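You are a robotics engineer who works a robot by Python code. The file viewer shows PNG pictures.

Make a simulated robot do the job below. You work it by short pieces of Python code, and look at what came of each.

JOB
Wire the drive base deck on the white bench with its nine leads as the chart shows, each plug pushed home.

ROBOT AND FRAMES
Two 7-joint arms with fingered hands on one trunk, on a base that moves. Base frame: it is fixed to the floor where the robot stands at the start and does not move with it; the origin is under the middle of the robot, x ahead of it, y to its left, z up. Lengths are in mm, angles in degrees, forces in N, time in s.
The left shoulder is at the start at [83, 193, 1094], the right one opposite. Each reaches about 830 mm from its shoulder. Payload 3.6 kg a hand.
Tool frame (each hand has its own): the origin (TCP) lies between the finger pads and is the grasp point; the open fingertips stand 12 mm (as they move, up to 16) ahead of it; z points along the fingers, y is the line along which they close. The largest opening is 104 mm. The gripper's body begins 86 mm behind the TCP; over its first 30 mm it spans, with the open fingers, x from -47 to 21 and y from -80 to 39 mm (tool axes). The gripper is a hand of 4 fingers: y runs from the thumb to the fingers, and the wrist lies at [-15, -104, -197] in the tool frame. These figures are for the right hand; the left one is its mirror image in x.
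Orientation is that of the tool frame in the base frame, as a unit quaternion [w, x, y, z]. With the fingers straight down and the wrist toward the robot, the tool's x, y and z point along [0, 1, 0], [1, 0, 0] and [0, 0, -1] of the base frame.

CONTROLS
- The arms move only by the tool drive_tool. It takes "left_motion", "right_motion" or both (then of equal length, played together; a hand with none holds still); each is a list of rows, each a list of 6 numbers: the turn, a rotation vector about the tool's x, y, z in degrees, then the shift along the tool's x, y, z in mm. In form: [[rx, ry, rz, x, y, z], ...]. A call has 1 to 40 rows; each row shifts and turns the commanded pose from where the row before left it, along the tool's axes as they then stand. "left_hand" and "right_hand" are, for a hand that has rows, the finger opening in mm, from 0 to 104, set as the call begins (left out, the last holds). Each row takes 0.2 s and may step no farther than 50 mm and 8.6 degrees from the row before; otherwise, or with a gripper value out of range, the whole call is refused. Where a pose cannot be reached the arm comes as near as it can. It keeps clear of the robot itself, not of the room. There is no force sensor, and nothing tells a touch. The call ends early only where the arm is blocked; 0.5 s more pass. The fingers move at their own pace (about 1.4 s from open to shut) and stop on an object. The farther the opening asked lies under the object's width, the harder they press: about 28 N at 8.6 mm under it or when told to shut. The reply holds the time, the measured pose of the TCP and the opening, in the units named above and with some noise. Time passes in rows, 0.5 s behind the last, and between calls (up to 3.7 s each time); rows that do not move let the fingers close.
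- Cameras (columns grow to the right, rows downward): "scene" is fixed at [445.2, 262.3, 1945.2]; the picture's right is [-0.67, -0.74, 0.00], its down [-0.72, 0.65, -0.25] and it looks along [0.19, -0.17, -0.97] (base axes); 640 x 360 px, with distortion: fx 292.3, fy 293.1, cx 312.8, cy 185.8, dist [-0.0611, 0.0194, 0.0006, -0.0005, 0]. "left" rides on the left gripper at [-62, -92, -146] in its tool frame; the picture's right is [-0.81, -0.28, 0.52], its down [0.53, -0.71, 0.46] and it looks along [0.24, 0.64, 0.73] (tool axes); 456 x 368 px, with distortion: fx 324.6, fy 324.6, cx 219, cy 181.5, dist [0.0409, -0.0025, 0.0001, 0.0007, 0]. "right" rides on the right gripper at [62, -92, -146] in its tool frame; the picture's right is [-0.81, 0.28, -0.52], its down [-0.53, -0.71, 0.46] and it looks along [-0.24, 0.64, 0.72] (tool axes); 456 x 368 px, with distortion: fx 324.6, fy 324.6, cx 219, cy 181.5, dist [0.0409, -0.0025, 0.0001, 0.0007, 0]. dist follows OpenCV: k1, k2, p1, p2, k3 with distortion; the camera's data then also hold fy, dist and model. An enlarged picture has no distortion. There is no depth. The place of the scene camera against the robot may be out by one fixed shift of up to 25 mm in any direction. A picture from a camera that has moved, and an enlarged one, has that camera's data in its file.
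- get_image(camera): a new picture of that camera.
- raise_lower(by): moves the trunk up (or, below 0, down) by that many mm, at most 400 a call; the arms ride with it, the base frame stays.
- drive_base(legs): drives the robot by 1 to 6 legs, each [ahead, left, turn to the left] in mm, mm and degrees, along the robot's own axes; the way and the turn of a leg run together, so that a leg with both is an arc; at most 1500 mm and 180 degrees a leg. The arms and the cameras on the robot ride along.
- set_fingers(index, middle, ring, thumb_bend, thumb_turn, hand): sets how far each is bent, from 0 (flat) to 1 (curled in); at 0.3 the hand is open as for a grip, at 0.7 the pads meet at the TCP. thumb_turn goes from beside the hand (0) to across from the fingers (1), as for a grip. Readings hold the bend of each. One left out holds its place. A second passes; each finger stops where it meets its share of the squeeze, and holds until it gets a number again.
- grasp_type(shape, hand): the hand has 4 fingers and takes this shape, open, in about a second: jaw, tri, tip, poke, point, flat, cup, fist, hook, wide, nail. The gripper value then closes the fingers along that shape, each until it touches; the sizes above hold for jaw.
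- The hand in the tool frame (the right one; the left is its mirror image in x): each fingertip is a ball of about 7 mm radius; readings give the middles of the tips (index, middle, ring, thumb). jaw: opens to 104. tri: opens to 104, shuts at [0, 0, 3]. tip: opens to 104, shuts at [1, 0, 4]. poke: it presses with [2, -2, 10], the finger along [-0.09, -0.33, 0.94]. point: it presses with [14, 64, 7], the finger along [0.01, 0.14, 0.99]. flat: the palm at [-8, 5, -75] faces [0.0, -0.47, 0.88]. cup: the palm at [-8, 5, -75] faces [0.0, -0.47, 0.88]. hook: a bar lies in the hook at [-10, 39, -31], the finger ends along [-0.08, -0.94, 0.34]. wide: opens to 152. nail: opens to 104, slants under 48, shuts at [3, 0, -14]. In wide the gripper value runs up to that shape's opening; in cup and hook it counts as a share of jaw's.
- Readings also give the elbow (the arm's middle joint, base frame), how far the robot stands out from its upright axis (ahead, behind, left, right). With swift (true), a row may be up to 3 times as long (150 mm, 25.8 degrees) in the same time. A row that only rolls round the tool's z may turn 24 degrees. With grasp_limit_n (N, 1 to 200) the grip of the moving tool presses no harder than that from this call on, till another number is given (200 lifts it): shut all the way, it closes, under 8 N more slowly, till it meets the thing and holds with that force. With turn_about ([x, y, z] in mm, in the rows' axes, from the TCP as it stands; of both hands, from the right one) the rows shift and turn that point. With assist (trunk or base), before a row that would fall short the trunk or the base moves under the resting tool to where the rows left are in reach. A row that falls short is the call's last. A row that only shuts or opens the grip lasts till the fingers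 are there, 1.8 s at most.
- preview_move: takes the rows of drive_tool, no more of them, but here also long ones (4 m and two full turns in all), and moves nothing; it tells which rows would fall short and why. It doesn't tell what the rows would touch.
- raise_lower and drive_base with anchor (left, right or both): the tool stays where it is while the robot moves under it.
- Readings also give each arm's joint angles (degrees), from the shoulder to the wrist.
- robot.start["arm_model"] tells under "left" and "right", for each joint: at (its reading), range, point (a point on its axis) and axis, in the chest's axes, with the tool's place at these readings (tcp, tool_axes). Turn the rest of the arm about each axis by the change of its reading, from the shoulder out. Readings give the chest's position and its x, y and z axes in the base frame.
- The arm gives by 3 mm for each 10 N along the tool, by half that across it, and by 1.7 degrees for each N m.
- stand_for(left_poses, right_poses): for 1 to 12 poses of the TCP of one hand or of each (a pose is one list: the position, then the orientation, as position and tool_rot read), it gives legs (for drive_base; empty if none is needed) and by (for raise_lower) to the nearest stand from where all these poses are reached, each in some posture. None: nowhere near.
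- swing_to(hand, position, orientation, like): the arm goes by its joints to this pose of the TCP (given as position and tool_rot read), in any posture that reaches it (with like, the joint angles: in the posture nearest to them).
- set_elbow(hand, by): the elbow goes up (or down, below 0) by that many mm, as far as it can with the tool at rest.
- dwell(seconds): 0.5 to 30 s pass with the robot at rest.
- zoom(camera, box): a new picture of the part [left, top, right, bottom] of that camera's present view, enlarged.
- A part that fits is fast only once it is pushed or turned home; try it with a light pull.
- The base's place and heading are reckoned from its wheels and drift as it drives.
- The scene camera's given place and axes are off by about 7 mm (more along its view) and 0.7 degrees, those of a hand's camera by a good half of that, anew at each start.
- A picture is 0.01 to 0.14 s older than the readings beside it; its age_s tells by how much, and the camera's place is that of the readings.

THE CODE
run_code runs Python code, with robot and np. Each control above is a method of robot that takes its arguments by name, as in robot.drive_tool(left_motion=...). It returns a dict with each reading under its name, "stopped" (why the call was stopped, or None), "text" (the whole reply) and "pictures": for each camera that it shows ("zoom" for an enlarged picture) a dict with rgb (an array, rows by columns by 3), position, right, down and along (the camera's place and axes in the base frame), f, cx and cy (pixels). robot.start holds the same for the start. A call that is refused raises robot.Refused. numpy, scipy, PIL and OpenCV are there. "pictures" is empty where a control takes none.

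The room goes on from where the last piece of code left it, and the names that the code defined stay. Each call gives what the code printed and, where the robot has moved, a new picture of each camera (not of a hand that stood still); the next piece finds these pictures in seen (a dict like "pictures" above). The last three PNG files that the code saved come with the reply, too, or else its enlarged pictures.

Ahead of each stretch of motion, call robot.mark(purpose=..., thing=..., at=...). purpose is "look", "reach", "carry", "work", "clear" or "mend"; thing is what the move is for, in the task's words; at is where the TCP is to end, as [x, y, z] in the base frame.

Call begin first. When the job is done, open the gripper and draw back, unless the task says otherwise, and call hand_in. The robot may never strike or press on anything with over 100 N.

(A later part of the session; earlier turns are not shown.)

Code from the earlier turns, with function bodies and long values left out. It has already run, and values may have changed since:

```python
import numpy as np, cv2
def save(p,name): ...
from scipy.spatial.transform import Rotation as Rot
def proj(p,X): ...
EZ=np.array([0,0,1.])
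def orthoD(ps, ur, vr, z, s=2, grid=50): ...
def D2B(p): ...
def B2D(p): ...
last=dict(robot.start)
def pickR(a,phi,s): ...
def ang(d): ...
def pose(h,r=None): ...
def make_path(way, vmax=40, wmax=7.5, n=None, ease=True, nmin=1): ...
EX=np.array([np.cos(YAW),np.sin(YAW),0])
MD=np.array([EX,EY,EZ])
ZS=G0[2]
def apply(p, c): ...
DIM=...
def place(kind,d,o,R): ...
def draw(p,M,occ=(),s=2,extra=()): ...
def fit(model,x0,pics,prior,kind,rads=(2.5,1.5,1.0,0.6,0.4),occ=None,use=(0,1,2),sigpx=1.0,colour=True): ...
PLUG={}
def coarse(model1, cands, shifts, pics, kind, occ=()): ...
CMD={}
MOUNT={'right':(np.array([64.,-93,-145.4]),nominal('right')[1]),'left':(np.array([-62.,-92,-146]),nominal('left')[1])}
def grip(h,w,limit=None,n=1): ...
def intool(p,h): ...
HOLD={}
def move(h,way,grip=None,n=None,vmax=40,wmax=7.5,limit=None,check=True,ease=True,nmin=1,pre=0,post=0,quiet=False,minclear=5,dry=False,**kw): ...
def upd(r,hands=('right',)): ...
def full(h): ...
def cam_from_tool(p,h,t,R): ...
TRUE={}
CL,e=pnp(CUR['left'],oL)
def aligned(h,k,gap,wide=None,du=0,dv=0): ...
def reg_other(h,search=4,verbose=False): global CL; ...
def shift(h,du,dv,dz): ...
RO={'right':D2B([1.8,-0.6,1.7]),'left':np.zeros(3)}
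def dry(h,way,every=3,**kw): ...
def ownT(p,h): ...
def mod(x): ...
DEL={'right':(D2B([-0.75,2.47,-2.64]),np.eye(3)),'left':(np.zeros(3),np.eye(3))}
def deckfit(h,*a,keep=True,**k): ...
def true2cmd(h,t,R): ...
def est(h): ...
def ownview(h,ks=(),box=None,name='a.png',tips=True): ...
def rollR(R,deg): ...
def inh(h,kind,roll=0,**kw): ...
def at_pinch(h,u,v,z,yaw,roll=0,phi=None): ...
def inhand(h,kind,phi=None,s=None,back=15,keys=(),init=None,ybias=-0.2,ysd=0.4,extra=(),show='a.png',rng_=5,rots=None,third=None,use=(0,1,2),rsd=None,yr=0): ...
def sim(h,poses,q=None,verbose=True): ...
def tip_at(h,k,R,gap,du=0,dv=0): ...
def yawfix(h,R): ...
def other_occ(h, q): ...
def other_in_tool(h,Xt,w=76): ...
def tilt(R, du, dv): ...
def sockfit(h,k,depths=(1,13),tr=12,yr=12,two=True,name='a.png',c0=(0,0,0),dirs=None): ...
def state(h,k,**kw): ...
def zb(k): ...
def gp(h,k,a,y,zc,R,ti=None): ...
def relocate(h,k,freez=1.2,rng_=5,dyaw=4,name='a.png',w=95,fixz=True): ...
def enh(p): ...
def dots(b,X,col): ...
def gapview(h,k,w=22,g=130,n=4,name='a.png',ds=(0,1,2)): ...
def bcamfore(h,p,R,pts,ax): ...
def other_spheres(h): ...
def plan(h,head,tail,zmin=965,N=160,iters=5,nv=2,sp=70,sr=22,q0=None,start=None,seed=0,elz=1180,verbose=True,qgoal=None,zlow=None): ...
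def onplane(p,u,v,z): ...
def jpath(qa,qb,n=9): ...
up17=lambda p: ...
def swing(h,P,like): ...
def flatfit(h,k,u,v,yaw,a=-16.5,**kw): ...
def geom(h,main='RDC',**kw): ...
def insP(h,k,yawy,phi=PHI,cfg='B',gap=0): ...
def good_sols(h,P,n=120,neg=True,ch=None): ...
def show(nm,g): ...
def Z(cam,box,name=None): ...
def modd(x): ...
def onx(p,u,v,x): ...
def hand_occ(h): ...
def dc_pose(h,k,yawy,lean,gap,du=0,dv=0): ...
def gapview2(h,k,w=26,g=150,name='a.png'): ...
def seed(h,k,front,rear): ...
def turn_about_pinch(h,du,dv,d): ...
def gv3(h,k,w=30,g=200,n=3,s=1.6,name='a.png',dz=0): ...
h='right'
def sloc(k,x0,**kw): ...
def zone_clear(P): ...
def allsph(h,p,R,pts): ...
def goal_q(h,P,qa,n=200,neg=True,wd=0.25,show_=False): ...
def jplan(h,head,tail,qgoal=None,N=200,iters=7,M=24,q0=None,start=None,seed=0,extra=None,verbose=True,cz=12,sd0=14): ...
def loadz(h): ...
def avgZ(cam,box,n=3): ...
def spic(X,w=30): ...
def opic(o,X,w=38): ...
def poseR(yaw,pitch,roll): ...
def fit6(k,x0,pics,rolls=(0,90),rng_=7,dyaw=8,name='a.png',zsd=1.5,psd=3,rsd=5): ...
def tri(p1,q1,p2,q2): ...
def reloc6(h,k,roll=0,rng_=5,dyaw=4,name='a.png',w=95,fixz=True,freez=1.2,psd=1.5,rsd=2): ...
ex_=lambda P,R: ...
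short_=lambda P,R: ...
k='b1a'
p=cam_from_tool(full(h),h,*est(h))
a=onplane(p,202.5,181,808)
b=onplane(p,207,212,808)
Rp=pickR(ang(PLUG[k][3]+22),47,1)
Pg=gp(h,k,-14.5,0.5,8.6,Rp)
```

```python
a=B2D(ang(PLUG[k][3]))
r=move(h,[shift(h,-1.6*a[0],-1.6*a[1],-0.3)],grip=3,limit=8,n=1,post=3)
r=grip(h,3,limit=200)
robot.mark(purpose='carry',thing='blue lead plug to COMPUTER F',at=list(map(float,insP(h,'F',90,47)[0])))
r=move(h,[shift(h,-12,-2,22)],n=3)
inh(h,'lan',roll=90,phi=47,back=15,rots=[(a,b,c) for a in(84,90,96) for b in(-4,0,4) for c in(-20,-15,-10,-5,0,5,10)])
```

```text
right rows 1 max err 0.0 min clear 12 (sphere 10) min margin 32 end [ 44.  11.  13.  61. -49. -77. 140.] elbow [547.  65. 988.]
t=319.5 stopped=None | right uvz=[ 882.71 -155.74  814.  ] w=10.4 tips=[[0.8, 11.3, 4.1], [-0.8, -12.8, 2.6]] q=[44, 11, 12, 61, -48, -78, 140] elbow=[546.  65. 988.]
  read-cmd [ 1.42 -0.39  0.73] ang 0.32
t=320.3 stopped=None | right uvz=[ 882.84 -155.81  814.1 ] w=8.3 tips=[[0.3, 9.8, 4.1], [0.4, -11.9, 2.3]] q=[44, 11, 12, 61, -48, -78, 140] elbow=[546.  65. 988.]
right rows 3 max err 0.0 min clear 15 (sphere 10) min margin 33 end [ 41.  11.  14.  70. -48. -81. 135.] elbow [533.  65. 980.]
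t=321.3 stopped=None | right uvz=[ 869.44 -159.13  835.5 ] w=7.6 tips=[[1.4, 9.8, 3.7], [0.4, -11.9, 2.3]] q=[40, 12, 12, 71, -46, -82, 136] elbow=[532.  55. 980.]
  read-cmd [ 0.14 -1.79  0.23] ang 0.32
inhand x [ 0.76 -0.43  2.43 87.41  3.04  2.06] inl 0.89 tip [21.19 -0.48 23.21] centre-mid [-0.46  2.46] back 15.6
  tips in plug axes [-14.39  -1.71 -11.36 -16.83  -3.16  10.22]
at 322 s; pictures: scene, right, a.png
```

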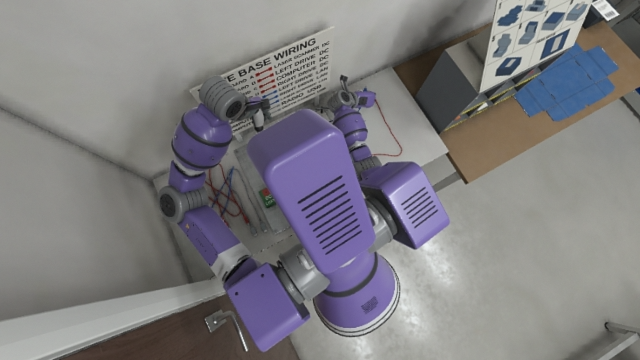

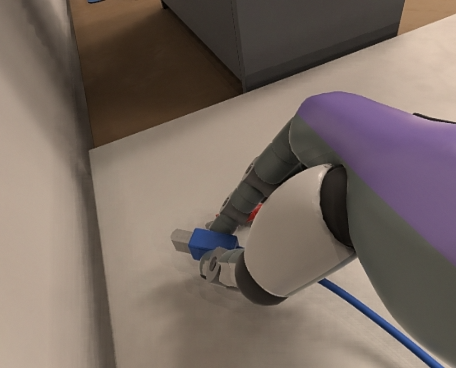

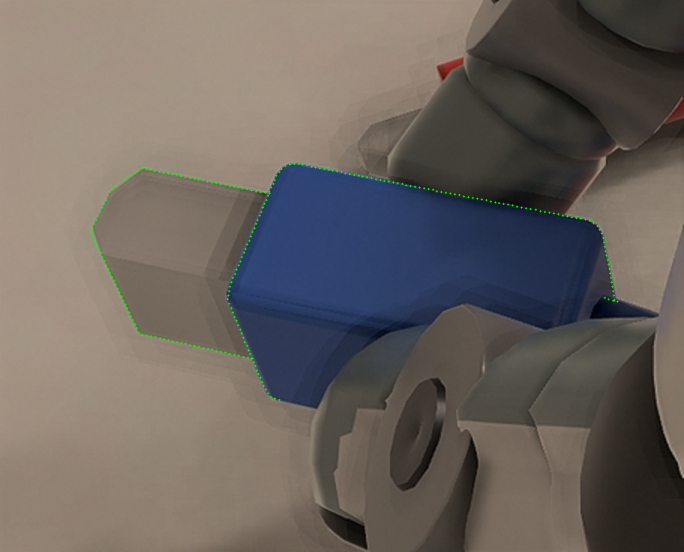

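```python
p=avgZ('left',[300,20,456,150]); save(cv2.resize(p['rgb'],None,fx=2.4,fy=2.4,interpolation=cv2.INTER_CUBIC),'b.png')
p=avgZ('scene',[320,85,390,145]); save(cv2.resize(p['rgb'],None,fx=1.6,fy=1.6,interpolation=cv2.INTER_CUBIC),'c.png')
k='F'; DEL[h]=(D2B([1.2,1,1.5]),DEL[h][1])
WIDE=EX if B2D(aligned(h,k,16,wide=EX)[1][:,1])[1]>0 else -EX
Pv=aligned(h,k,16,wide=WIDE); Pv2=(Pv[0]+D2B([0,10,65]),Pv[1]); show('hover',good_sols(h,Pv)); print(B2D(Pv[0]+Pv[1]@MOUNT[h][0]))
ex_=lambda P,R:short_(P,R)+np.maximum(0,P[:,:,2]-990).max(1)*.1
way=jplan(h,[],[Pv2,Pv],iters=14,extra=ex_,cz=8,qgoal=np.array([14,22,-10,124,42,-62,-72.])); dry(h,way,every=3)
```

```text
hover [   7.   -3.   -1.  125.   30.  -64. -101.] m19 cl46 el[346. 125. 942.]
[611.18 162.72 932.01]
cost 54.8 pen(marg,sing,clear,cords,other,body,cam) [0. 0. 0. 0. 0. 0. 0.] from [ 41.  12.  12.  70. -46. -82. 136.] to [ 17.  21. -17. 134.  26. -65. -67.]
right rows 32 max err 0.0 min clear 28 (sphere 10) min margin 9 end [ 39.  52. -59. 125.   4. -39. -17.] elbow [ 500. -107. 1061.]
[ 868. -162.  842.] [ 39.  13.  12.  74. -44. -81. 131.] 0.0 28 [524.  52. 978.]
[ 863. -163.  877.] [ 32.  19.  13.  89. -31. -81. 105.] 0.0 44 [493.  19. 974.]
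[ 860. -129.  914.] [ 26.  24.  11. 103. -18. -81.  85.] 0.0 72 [466. -11. 976.]
[857. -80. 955.] [ 21.  31.   8. 115.  -8. -78.  72.] 0.0 101 [442. -43. 987.]
[857. -29. 974.] [ 18.  37.   2. 122.  -4. -73.  62.] 0.0 71 [ 435.  -72. 1005.]
[858.  23. 978.] [ 20.  44.  -8. 125.  -1. -69.  51.] 0.0 61 [ 446.  -93. 1025.]
[854.  75. 977.] [ 25.  49. -18. 127.   1. -65.  39.] 0.0 62 [ 463. -107. 1043.]
[840. 126. 974.] [ 30.  52. -29. 129.   3. -60.  25.] 0.0 79 [ 479. -114. 1058.]
[822. 181. 967.] [ 37.  53. -40. 131.   6. -56.   9.] 0.0 104 [ 498. -112. 1066.]
[782. 242. 960.] [ 42.  51. -52. 134.   8. -54.  -8.] 0.0 126 [ 514. -103. 1065.]
[767. 251. 906.] [ 41.  53. -59. 128.   7. -43. -18.] 0.0 67 [ 507. -108. 1066.]
every row is in reach
at 322 s; pictures: scene, b.png, c.png
```

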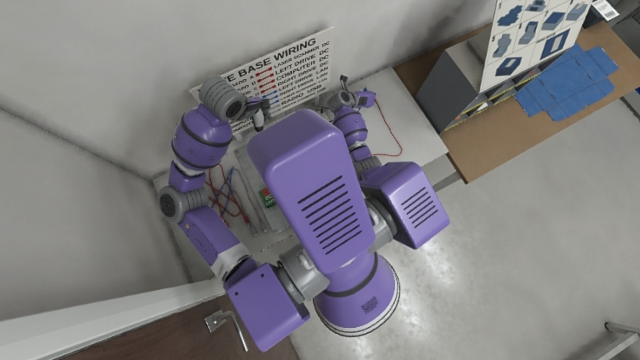

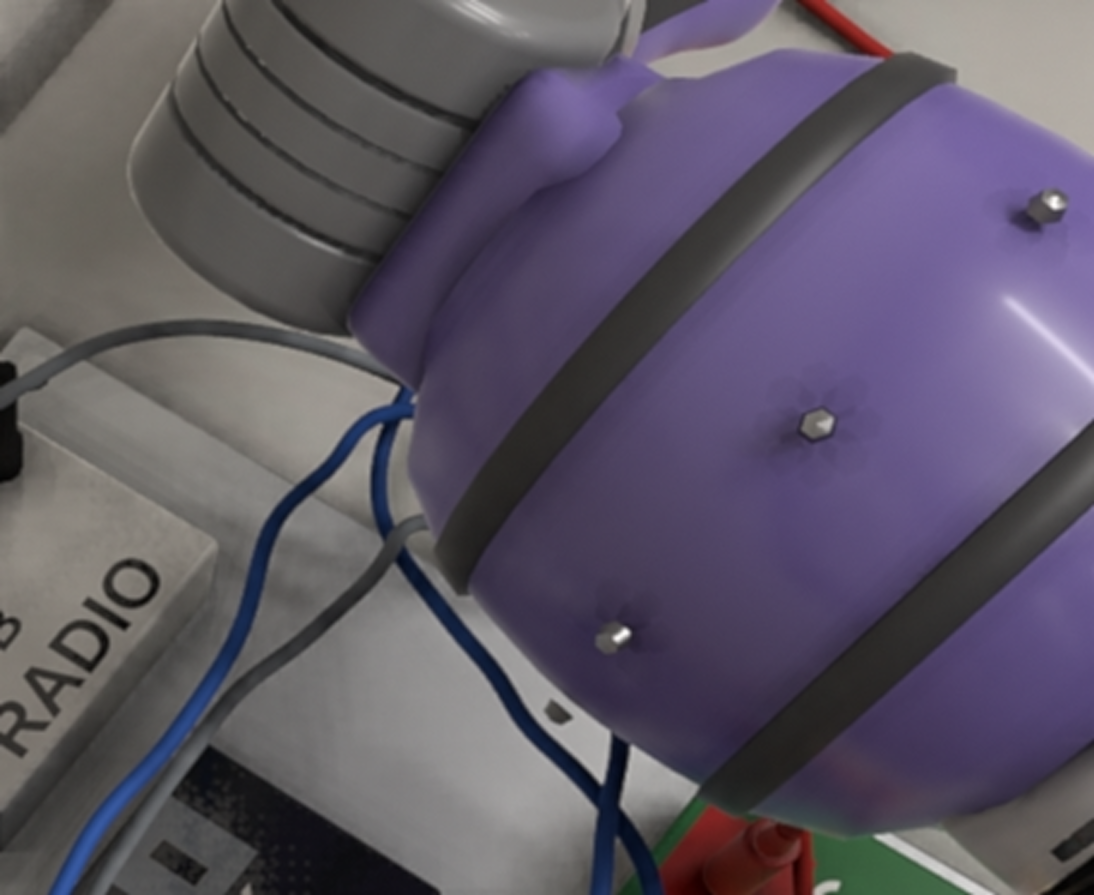

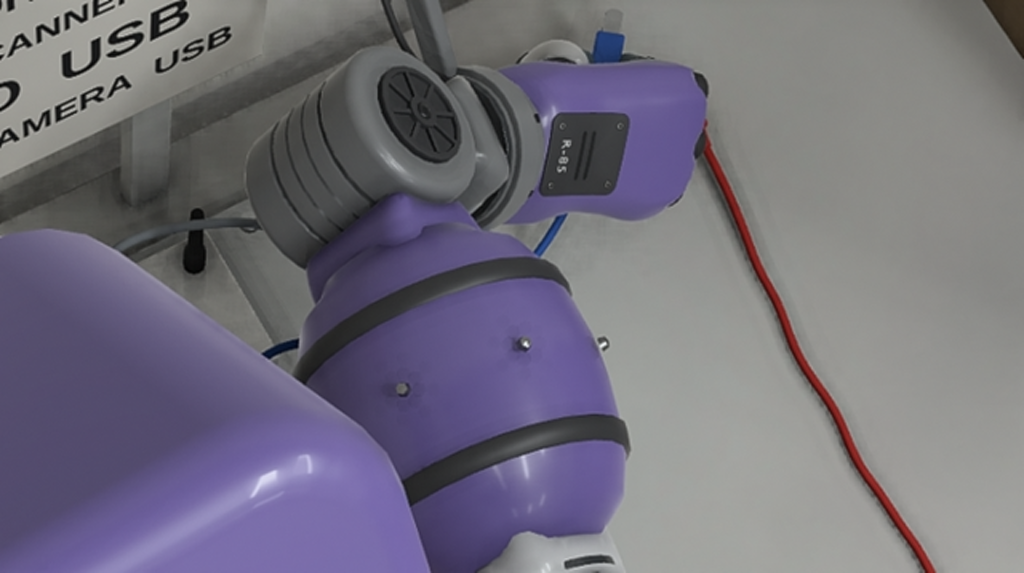

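```python
poses=make_path([CMD[h]]+way); i=[j for j,p in enumerate(poses) if B2D(p[0])[1]>70][0]; print(i,len(poses))
r=move(h,poses[:i+1],n=i+1,ease=False); rest=poses[i+1:]
p=avgZ('left',[290,20,456,190]); save(cv2.resize(p['rgb'],None,fx=2.2,fy=2.2,interpolation=cv2.INTER_CUBIC),'b.png')
p=avgZ('scene',[320,85,390,145]); save(cv2.resize(p['rgb'],None,fx=1.6,fy=1.6,interpolation=cv2.INTER_CUBIC),'c.png')
```

```text
18 32
right rows 19 max err 0.0 min clear 32 (sphere 10) min margin 17 end [ 25.  49. -18. 127.   1. -65.  39.] elbow [ 463. -107. 1044.]
t=326.0 stopped=None | right uvz=[852.37  72.66 980.  ] w=7.0 tips=[[6.0, 8.9, 4.5], [-1.2, -12.3, 3.1]] q=[25, 49, -18, 127, 0, -65, 39] elbow=[ 463. -109. 1044.]
  read-cmd [-1.5  -2.51  2.98] ang 0.24
at 327 s; pictures: scene, right, b.png, c.png
```

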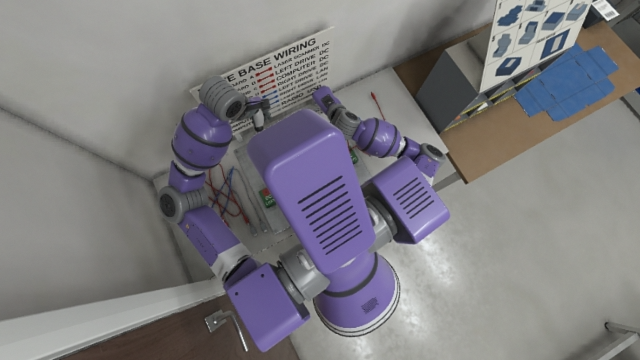

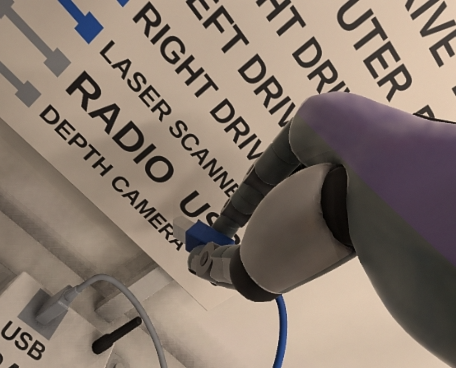

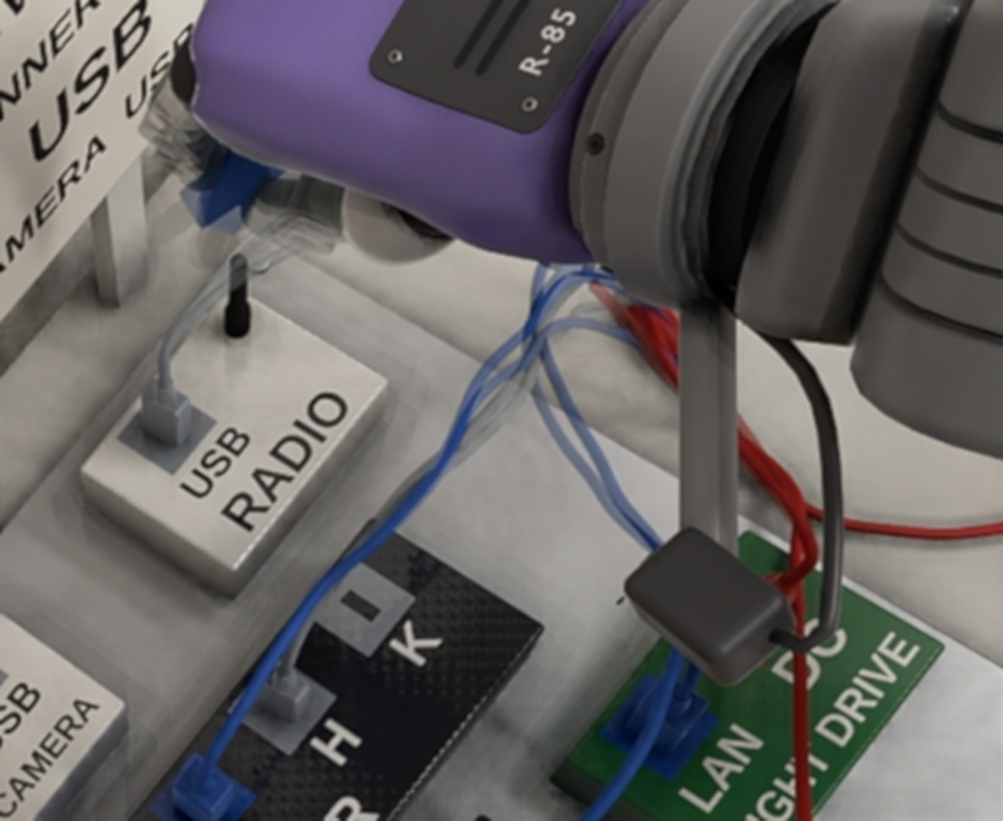

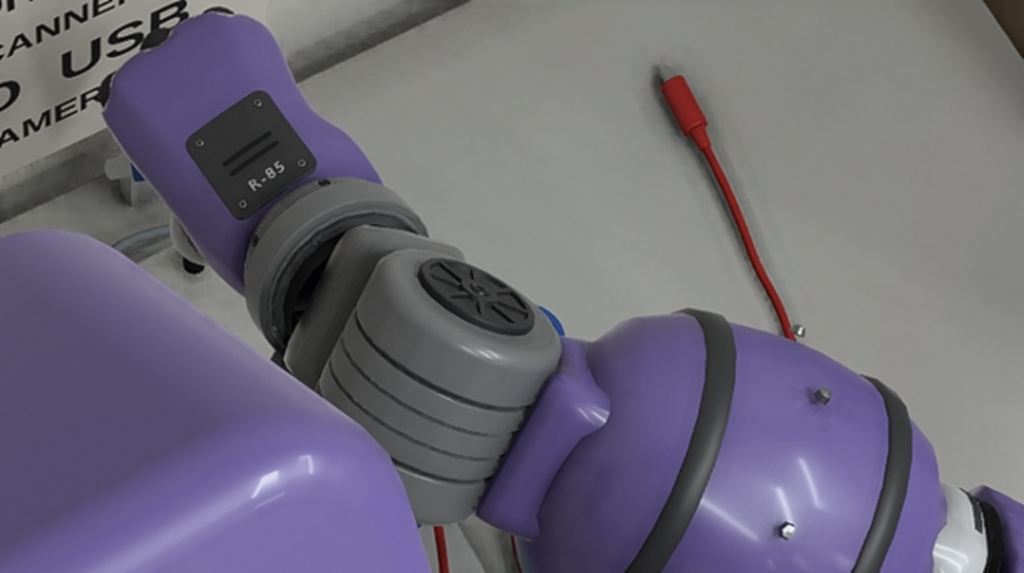

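```python
r=robot.dwell(seconds=0.5); upd(r,hands=(h,))
ownview(h,box=[150,190,270,290],name='a.png')
p=avgZ('left',[290,20,456,190],n=1); save(cv2.resize(p['rgb'],None,fx=2.2,fy=2.2,interpolation=cv2.INTER_CUBIC),'b.png')
```

```text
t=327.9 stopped=None | right uvz=[852.37  72.66 980.  ] w=8.0 tips=[[5.2, 9.7, 4.3], [5.0, -12.1, 2.5]] q=[25, 49, -18, 127, 1, -65, 39] elbow=[ 463. -109. 1044.]
at 328 s; pictures: scene, a.png, b.png
```

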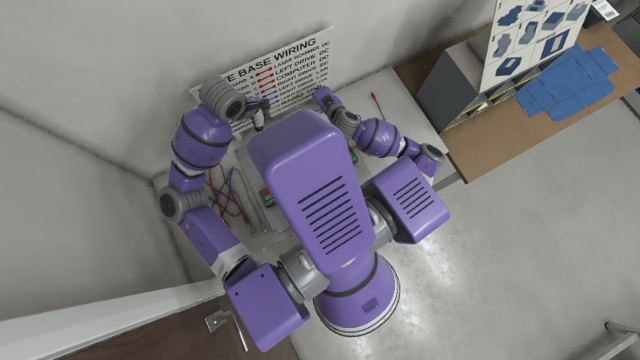

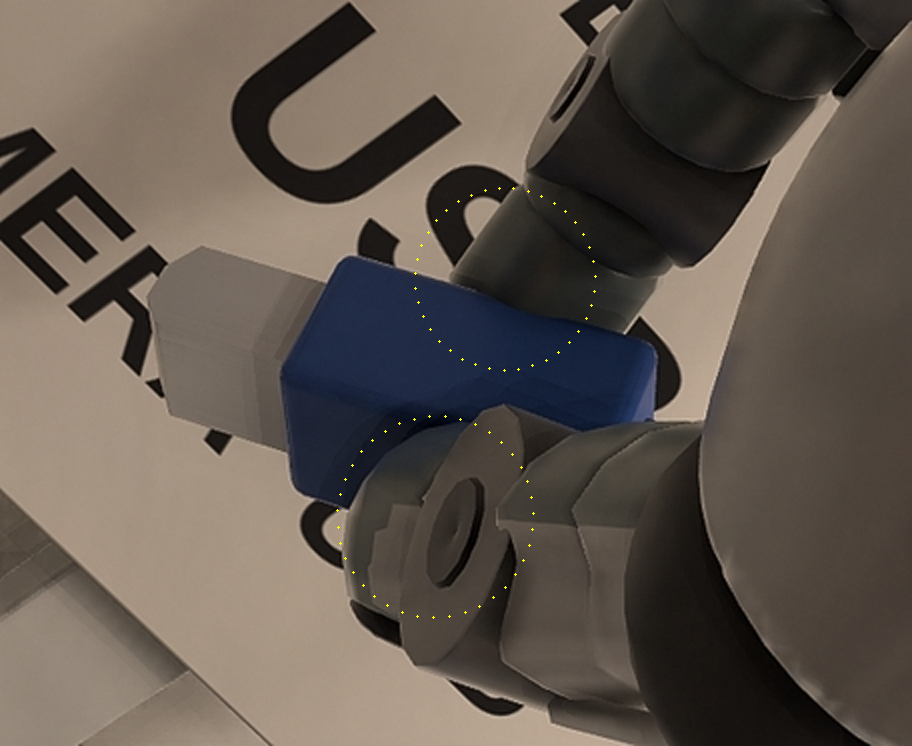

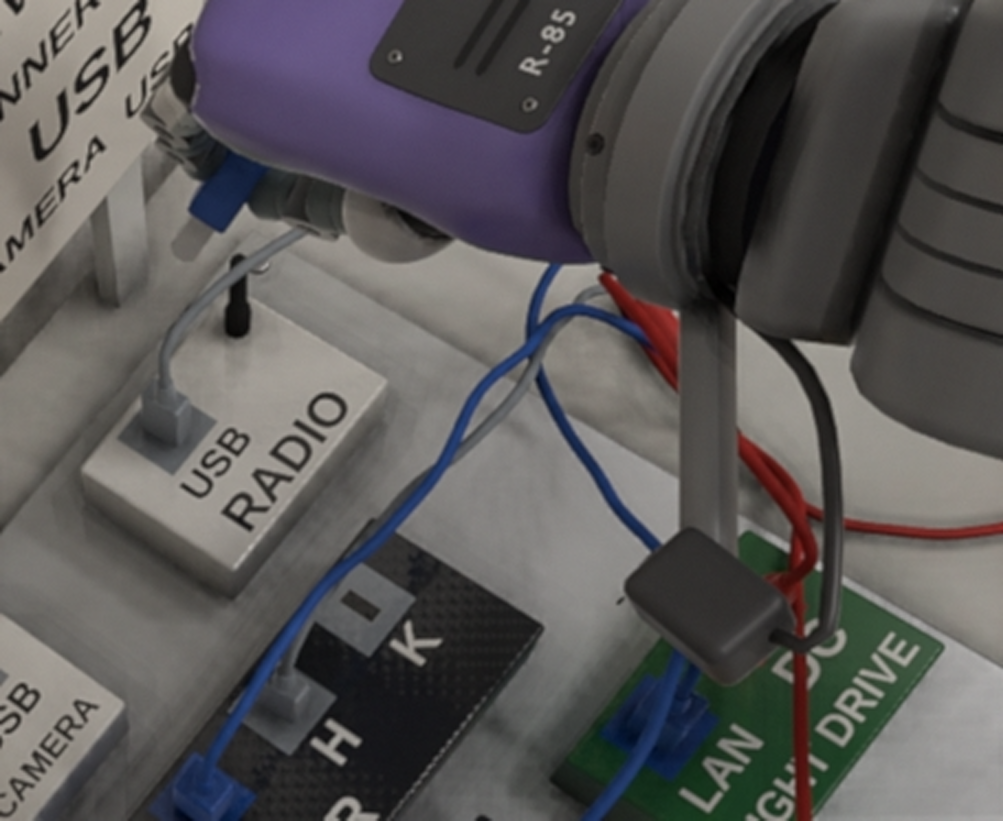

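```python
ims=[]
for i in range(6):
    r=robot.zoom(camera=h,box=[160,200,260,280]); ims.append(cv2.resize(r['pictures']['zoom']['rgb'],(380,310)))
    print(r.get('t'),[r[h+'_fingertips'][j] for j in (0,3)] if h+'_fingertips' in r else list(r.keys()))
save(np.vstack([np.hstack(ims[:3]),np.hstack(ims[3:])]),'a.png')
```

```text
None ['stopped', 'text', '4.57 times; it has an f, cx and cy of its own', 'pictures']
None ['stopped', 'text', '4.57 times; it has an f, cx and cy of its own', 'pictures']
None ['stopped', 'text', '4.57 times; it has an f, cx and cy of its own', 'pictures']
None ['stopped', 'text', '4.57 times; it has an f, cx and cy of its own', 'pictures']
None ['stopped', 'text', '4.57 times; it has an f, cx and cy of its own', 'pictures']
None ['stopped', 'text', '4.57 times; it has an f, cx and cy of its own', 'pictures']
at 328 s; pictures: a.png
```

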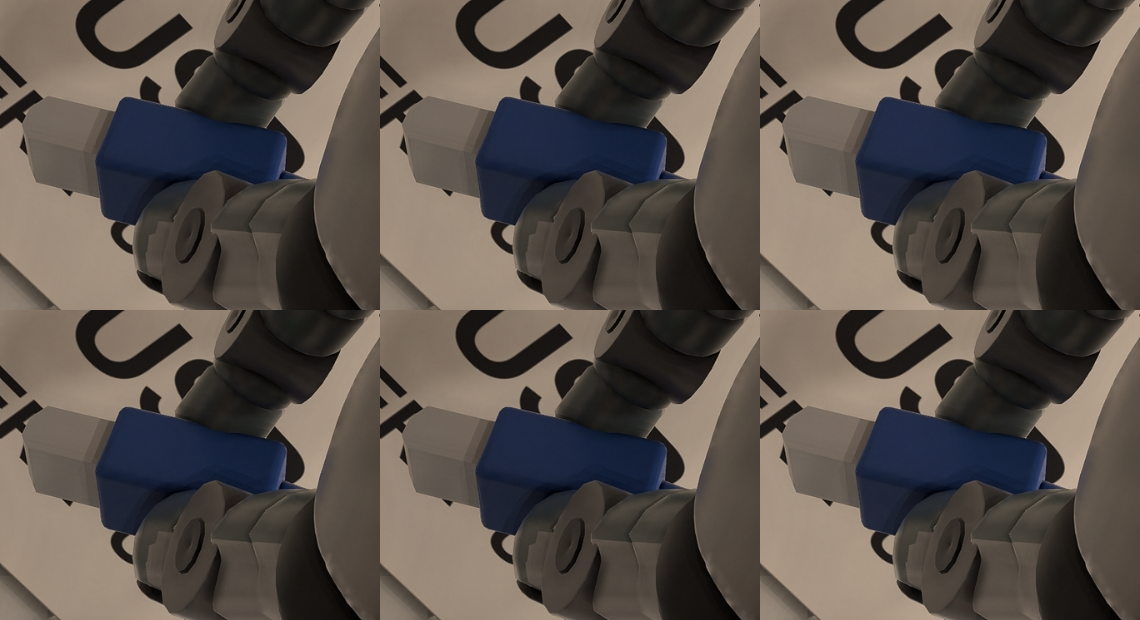

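```python
r=robot.dwell(seconds=0.5); upd(r,hands=(h,))
inh(h,'lan',roll=90,phi=47,back=15,rng_=7,rsd=10,rots=[(a,b,c) for a in(60,70,80,90,100,110) for b in(-10,-5,0,5,10,15) for c in(-10,-5,0,5,10)])
```

```text
t=328.9 stopped=None | right uvz=[852.37  72.66 980.  ] w=7.2 tips=[[0.3, 10.1, 3.3], [1.7, -12.8, 3.0]] q=[25, 49, -18, 127, 1, -65, 39] elbow=[ 463. -109. 1044.]
inhand x [ 3.23 -0.2   3.17 95.31 10.36  8.07] inl 0.87 tip [24.51  2.31 22.55] centre-mid [-0.55  3.63] back 17.6
  tips in plug axes [-16.47  -4.   -11.73 -18.63  -3.47  11.11]
at 330 s; pictures: scene, a.png
```

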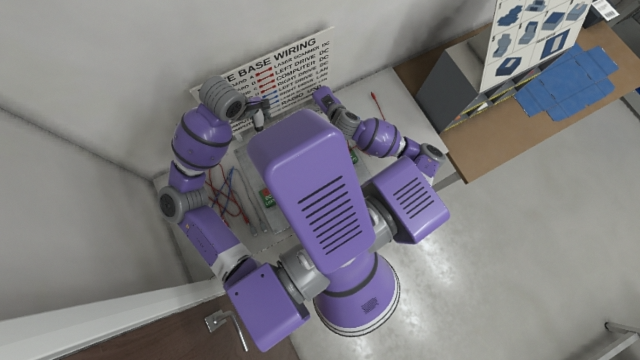

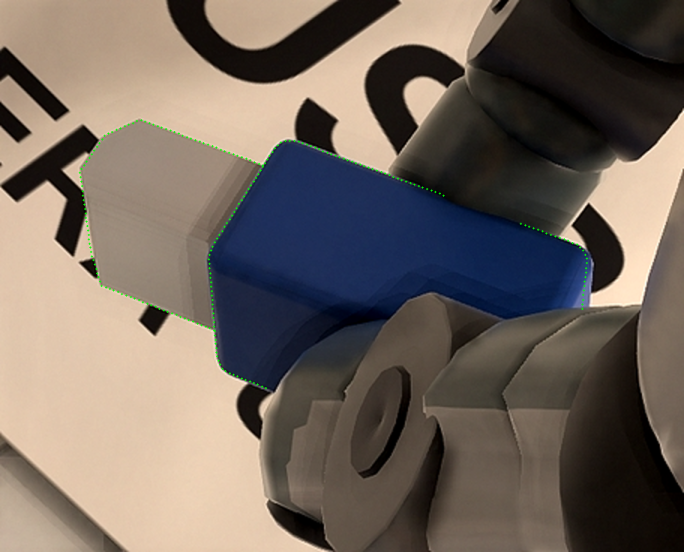

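```python
r=move(h,rest[:-3],limit=14,grip=3,ease=True)
print(B2D(CMD[h][0]))
inh(h,'lan',roll=90,phi=47,back=15,rng_=7,rsd=10,rots=[(a,b,c) for a in(70,80,90,100,110) for b in(0,5,10,15,20) for c in(-10,-5,0,5,10)])
p=avgZ('left',[250,40,456,250],n=1); save(cv2.resize(p['rgb'],None,fx=2.2,fy=2.2,interpolation=cv2.INTER_CUBIC),'b.png')
```

```text
right rows 12 max err 0.0 min clear 64 (sphere 9) min margin 10 end [ 45.  52. -55. 134.  10. -53. -14.] elbow [ 519. -104. 1070.]
t=333.5 stopped=None | right uvz=[772.16 253.53 955.6 ] w=5.6 tips=[[4.3, 5.8, 4.0], [-9.9, -10.6, 0.5]] q=[44, 52, -55, 135, 10, -53, -14] elbow=[ 518. -103. 1068.]
  read-cmd [ 0.46 -0.64  0.68] ang 0.08
[771.7  254.17 954.92]
inhand x [  0.08  -0.14   2.22 106.9   -4.87  -9.84] inl 0.3 tip [14.18 -7.3  24.35] centre-mid [-0.09  2.19] back 15.3
  tips in plug axes [-10.72  -8.6   -7.11 -19.86   4.32   8.14]
at 335 s; pictures: scene, right, a.png, b.png
```

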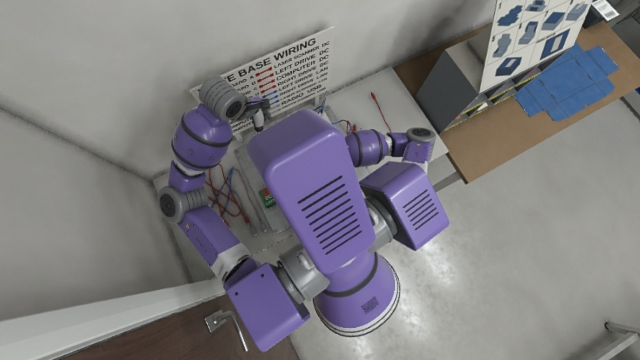

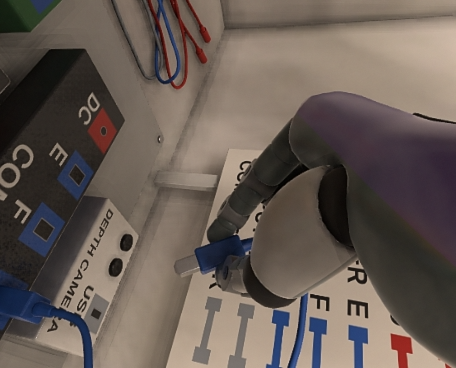

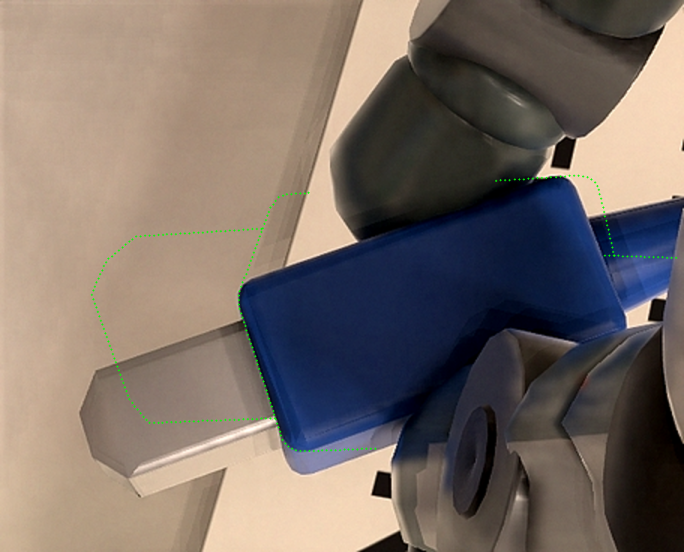

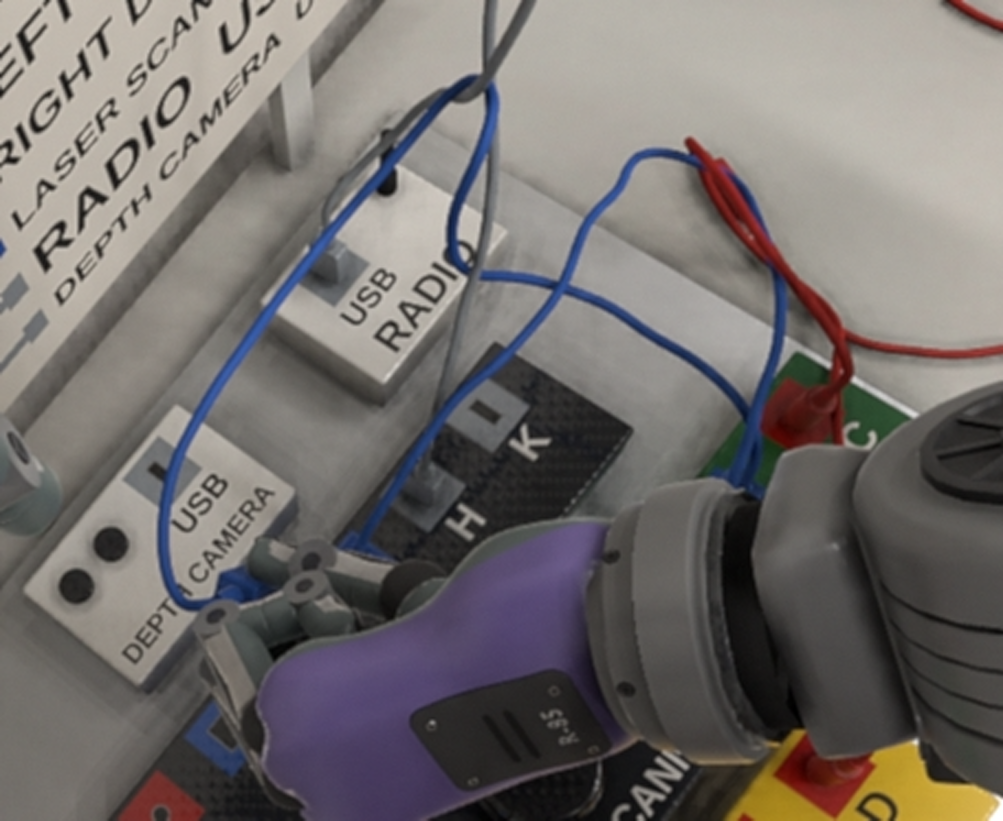

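```python
robot.mark(purpose='mend',thing='blue lead plug twisted in the fingers',at=list(map(float,Pv[0])))
r=move(h,[(Pv[0]+EZ*2,Pv[1])],grip=8,n=5)
for i in range(2):
    r=robot.dwell(seconds=0.5); upd(r,hands=(h,))
ownview(h,box=[150,190,270,290],name='a.png')
```

```text
right rows 5 max err 0.0 min clear 48 (sphere 9) min margin 11 end [ 39.  53. -59. 126.   5. -40. -17.] elbow [ 501. -107. 1061.]
t=336.0 stopped=None | right uvz=[767.57 246.47 885.9 ] w=7.1 tips=[[2.2, 6.8, 3.5], [-10.6, -13.9, 2.2]] q=[39, 52, -58, 126, 4, -40, -18] elbow=[ 498. -109. 1059.]
  read-cmd [-0.18 -0.71 -0.78] ang 0.19
t=336.9 stopped=None | right uvz=[767.47 246.45 885.8 ] w=8.6 tips=[[2.1, 7.4, 3.8], [-10.6, -13.9, 2.2]] q=[39, 52, -58, 126, 4, -40, -17] elbow=[ 498. -109. 1059.]
t=337.6 stopped=None | right uvz=[767.57 246.47 885.8 ] w=9.0 tips=[[2.1, 7.4, 3.8], [-10.6, -13.0, 1.1]] q=[39, 52, -58, 126, 4, -40, -17] elbow=[ 498. -109. 1059.]
at 338 s; pictures: scene, right, a.png
```

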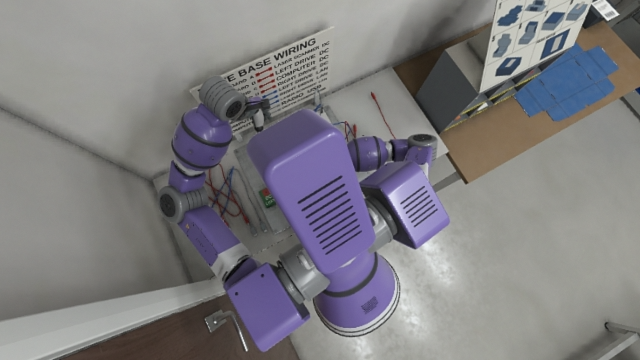

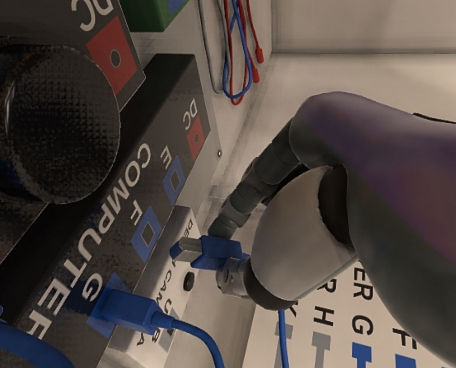

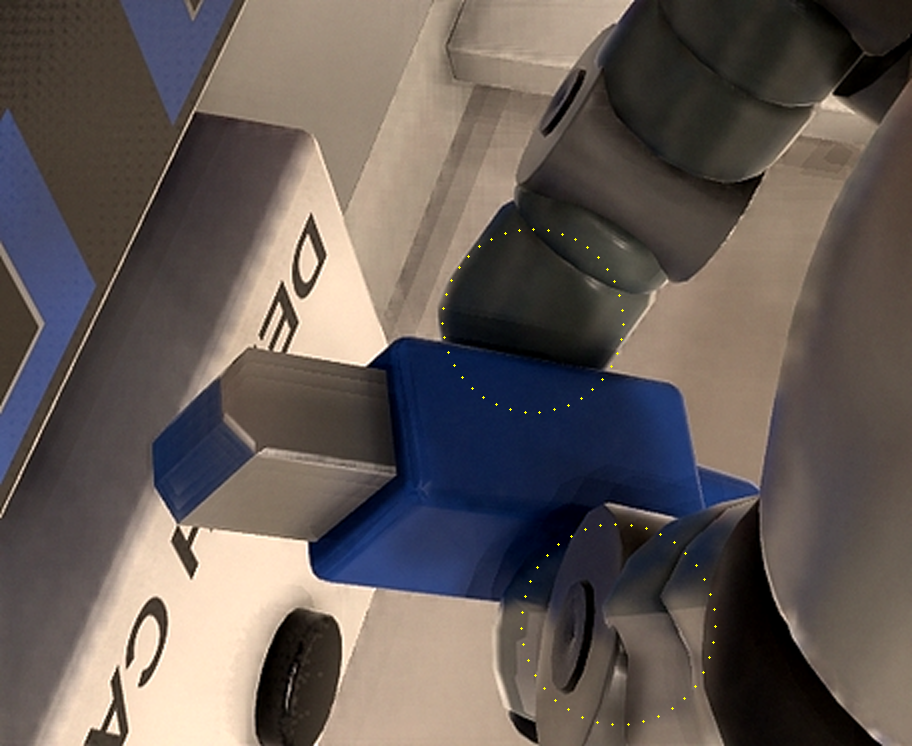

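```python
def inh_free(h,kind,axis0,spread=20,step=10,rolls=range(0,180,15),back=15,name='a.png',two=False):
    tp=np.array(last[h+'_fingertips'])[[0,3]]; mid=tp.mean(0); c=intool(full(h),h); a0=np.array(axis0,float); a0/=np.linalg.norm(a0)
    u,v=proj(c,mid+a0*8); p=intool(avgZ(h,[u-45,v-36,u+45,v+36],2),h); p['occ']=hand_occ(h)
    y0=tp[0]-tp[1]; y0-=a0*(a0@y0); y0/=np.linalg.norm(y0); R0=np.array([a0,y0,np.cross(a0,y0)]).T
    def pz(x): Rr=R0@Rot.from_euler('ZYX',[x[5],x[4],x[3]],degrees=True).as_matrix(); return mid+Rr[:,0]*back+x[:3],Rr
    g=np.arange(-7,7.1,0.6); sh=np.array([c['right']*a+c['down']*b for a in g for b in g]); gg=np.arange(-spread,spread+.1,step)
    sc,c_,d=coarse(lambda c_:place(kind,DIM[kind],*pz(np.r_[0,0,0,c_])),[(r,b,e) for r in rolls for b in gg for e in gg],sh,[p],kind); x0=np.r_[d,c_]
    mod=lambda x:[place(kind,DIM[kind],*pz(x))]
    x,inf=fit(mod,x0,[p],lambda x:(x-x0)/np.array([3,3,3,10,8,8]),kind,rads=(1.5,1.2,.8,.5,.3,.25))
    o,Rr=pz(x); print('score',sc,'inl',inf['inl'],'axis',Rr[:,0],'wide',Rr[:,1],'tips in plug axes',((tp-o)@Rr).ravel())
    save(cv2.resize(draw(p,mod(x)),(684,552),interpolation=cv2.INTER_AREA),name); return o,Rr
o_,R_=inh_free(h,'lan',[0.88,-0.42,0.15],spread=16,step=8,rolls=range(70,111,10))
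t,R=pose(h); deckfit(h,main='F',init=(t+RO[h],R),show=None,search=3); t,R=TRUE[h]
print('front',B2D(t+R@o_),'axis',B2D(R@R_[:,0]),'wide',B2D(R@R_[:,1]))
p=avgZ('left',[230,40,456,280],n=2); save(cv2.resize(p['rgb'],None,fx=2.2,fy=2.2,interpolation=cv2.INTER_CUBIC),'b.png')
```

```text
score 0.6131620807936052 inl 0.85 axis [ 0.92 -0.38 -0.04] wide [-0.01 -0.13  0.99] tips in plug axes [-16.1   -2.26 -12.67 -19.94  -2.11  11.2 ]
deck: true-cmd [0.93 0.93 1.08] true-read [1.11 1.64 1.96] rot [-0.15  0.01 -0.  ] [] sd [0.04 0.02 0.03] SDC:25/48,19/24 CDC:47/48,24/24 E:38/48,32/32 F:36/48,32/32 G:31/48,1/32 DUSB:41/48,19/32
  TIP rel F [ 4.71 -6.81 22.39] front z 34.93 tilt u,v 7.1 -11.8 yaw -18.6
front [763.3  237.39 876.36] axis [-0.64 -0.37 -0.67] wide [ 0.76 -0.19 -0.62]
at 338 s; pictures: a.png, b.png
```

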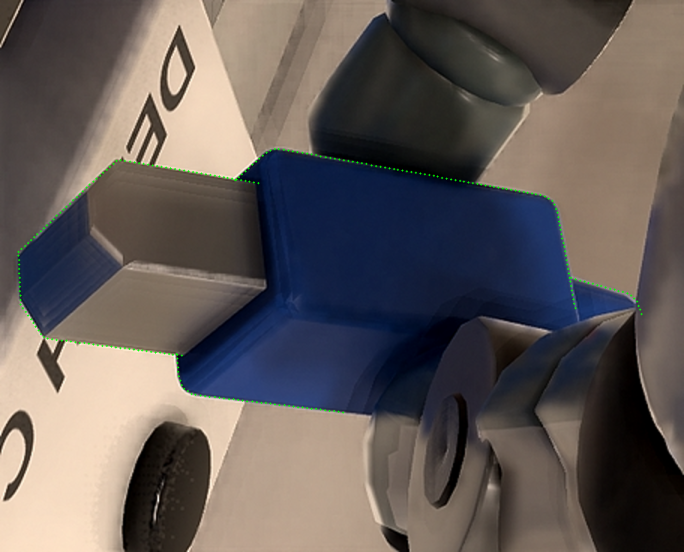

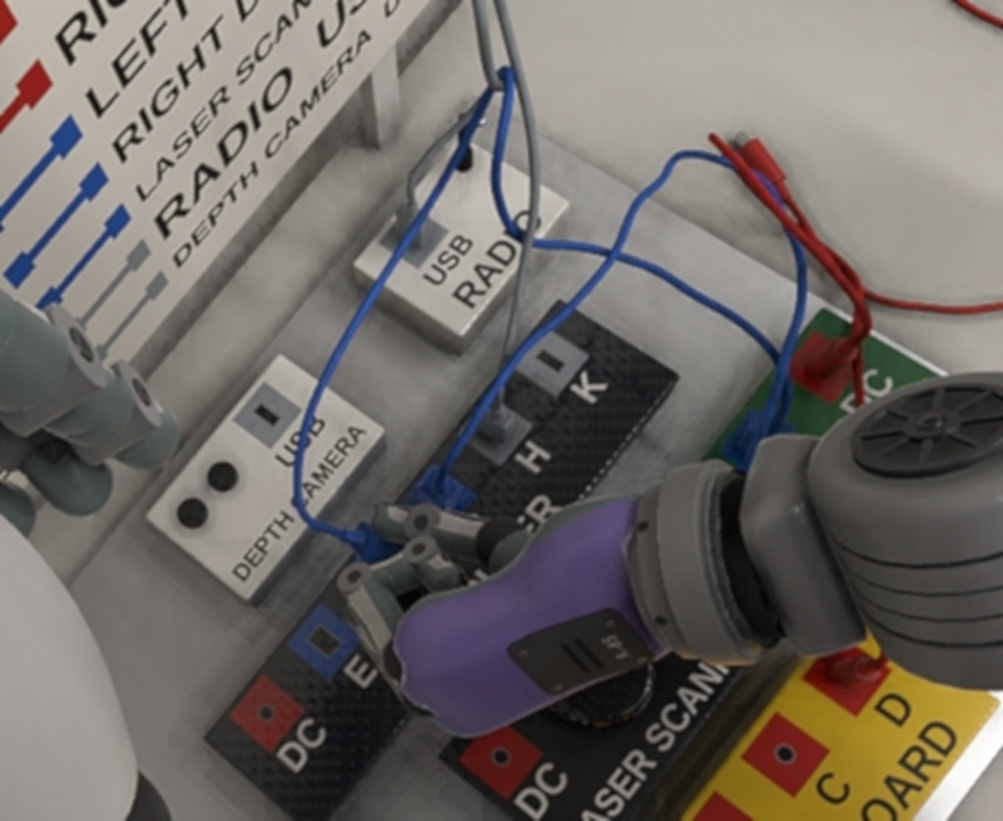

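```python
r=grip(h,8,limit=6,n=3)
r=robot.dwell(seconds=0.5); upd(r,hands=(h,))
print({k_:v for k_,v in last.items() if k_.startswith('right') and 'joint' not in k_})
ownview(h,box=[150,190,270,290],name='a.png')
```

```text
t=338.7 stopped=None | right uvz=[767.57 246.47 885.8 ] w=9.6 tips=[[1.8, 7.5, 3.2], [-4.1, -14.6, 2.6]] q=[39, 52, -58, 126, 4, -40, -17] elbow=[ 498. -109. 1059.]
t=339.6 stopped=None | right uvz=[767.57 246.47 885.8 ] w=9.6 tips=[[0.7, 9.9, 4.3], [-2.2, -14.3, 3.4]] q=[39, 52, -58, 126, 4, -40, -17] elbow=[ 498. -109. 1059.]
{'right_position': [804.7, 48.6, 885.8], 'right_tool_rot': [0.415, 0.13, 0.897, -0.075], 'right_gripper_width': 9.6, 'right_shape': 'tip', 'right_bend': [0.67, 0.96, 0.98, 0.65, 1.0], 'right_fingertips': [[0.7, 9.9, 4.3], [-7.6, -4.3, -52.0], [-25.4, -5.4, -59.9], [-2.2, -14.3, 3.4]], 'right_elbow': [455.1, -229.0, 1059.0], 'right hand out of reach, approached as far as the arm can': 'row 1'}
at 340 s; pictures: scene, a.png
```

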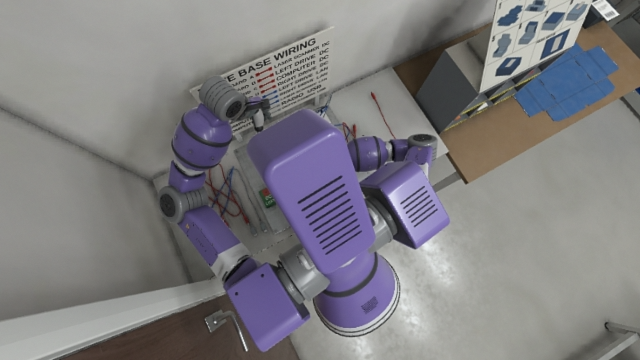

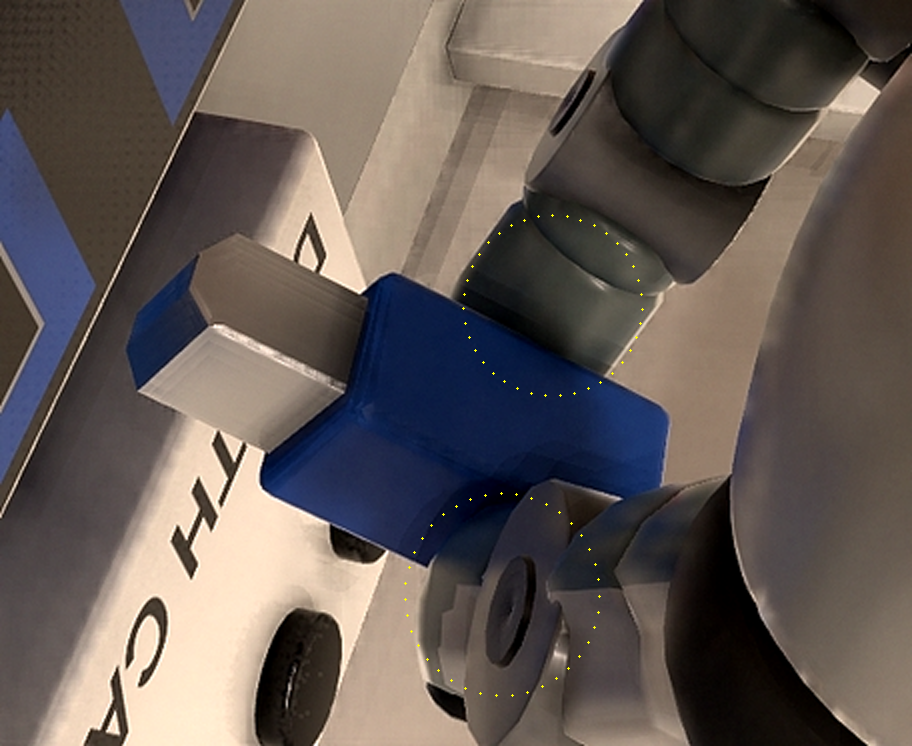

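```python
last.pop('right hand out of reach, approached as far as the arm can',None)
o_,R_=inh_free(h,'lan',[0.97,-0.1,-0.2],spread=16,step=8,rolls=range(70,111,10),back=18)
t,R=TRUE[h]
print('front',B2D(t+R@o_),'nose',B2D(t+R@(o_+R_[:,0]*12.9)),'axis',B2D(R@R_[:,0]),'wide',B2D(R@R_[:,1]))
HOLD[h].update(o=o_,R=R_)
p=avgZ('left',[270,130,380,240],n=2); save(cv2.resize(p['rgb'],None,fx=1.6,fy=1.6,interpolation=cv2.INTER_CUBIC),'b.png')
```

```text
score 0.6599146048664242 inl 0.94 axis [0.99 0.12 0.01] wide [-0.   -0.02  1.  ] tips in plug axes [-15.27  -1.99 -13.43 -21.05  -2.37  10.26]
front [762.03 246.29 870.52] nose [753.93 247.95 860.61] axis [-0.63  0.13 -0.77] wide [ 0.77 -0.08 -0.64]
at 343 s; pictures: a.png, b.png
```

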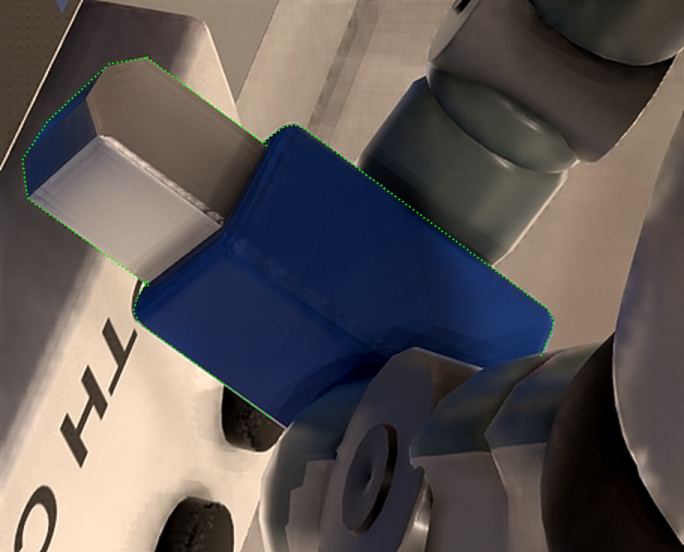

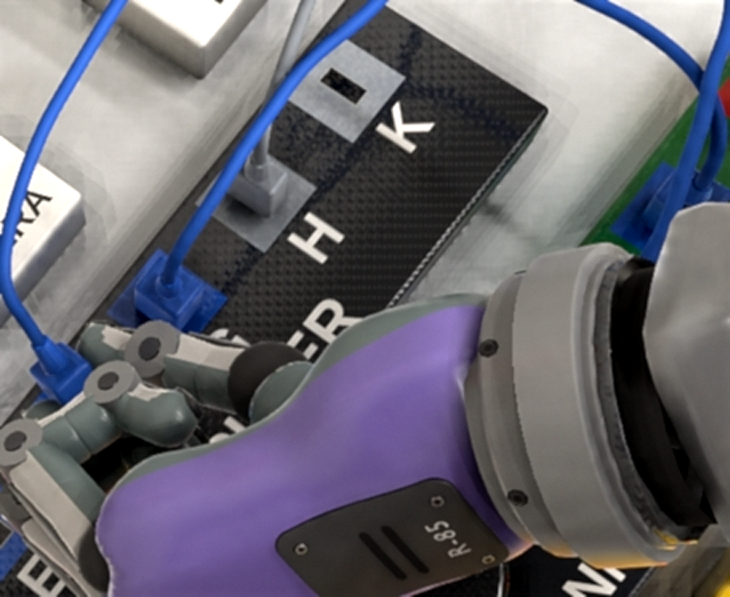

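```python
reg_other(h); p=apply(avgZ('left',[200,130,340,300],2),CL)
save(orthoD([p],(700,900),(200,400),ZS,4,grid=20),'a.png')
r=robot.dwell(seconds=0.5); upd(r,hands=(h,))
o_,R_=inh_free(h,'lan',R_[:,0],spread=8,step=4,rolls=range(80,101,5),back=18,name='b.png')
print('front',B2D(t+R@o_),'nose',B2D(t+R@(o_+R_[:,0]*12.9)),'axis',B2D(R@R_[:,0]),'wide',B2D(R@R_[:,1]))
```

```text
t=343.1 stopped=None | right uvz=[767.57 246.47 885.8 ] w=9.1 tips=[[0.7, 9.9, 4.3], [-1.5, -15.0, 3.2]] q=[39, 52, -58, 126, 4, -40, -17] elbow=[ 498. -109. 1059.]
score 0.7497523790225387 inl 0.92 axis [0.99 0.12 0.01] wide [-0.   -0.04  1.  ] tips in plug axes [-15.53  -1.78 -13.26 -20.76  -1.98  11.21]
front [761.55 246.54 870.57] nose [753.45 248.24 860.67] axis [-0.63  0.13 -0.77] wide [ 0.76 -0.09 -0.64]
at 343 s; pictures: scene, a.png, b.png
```

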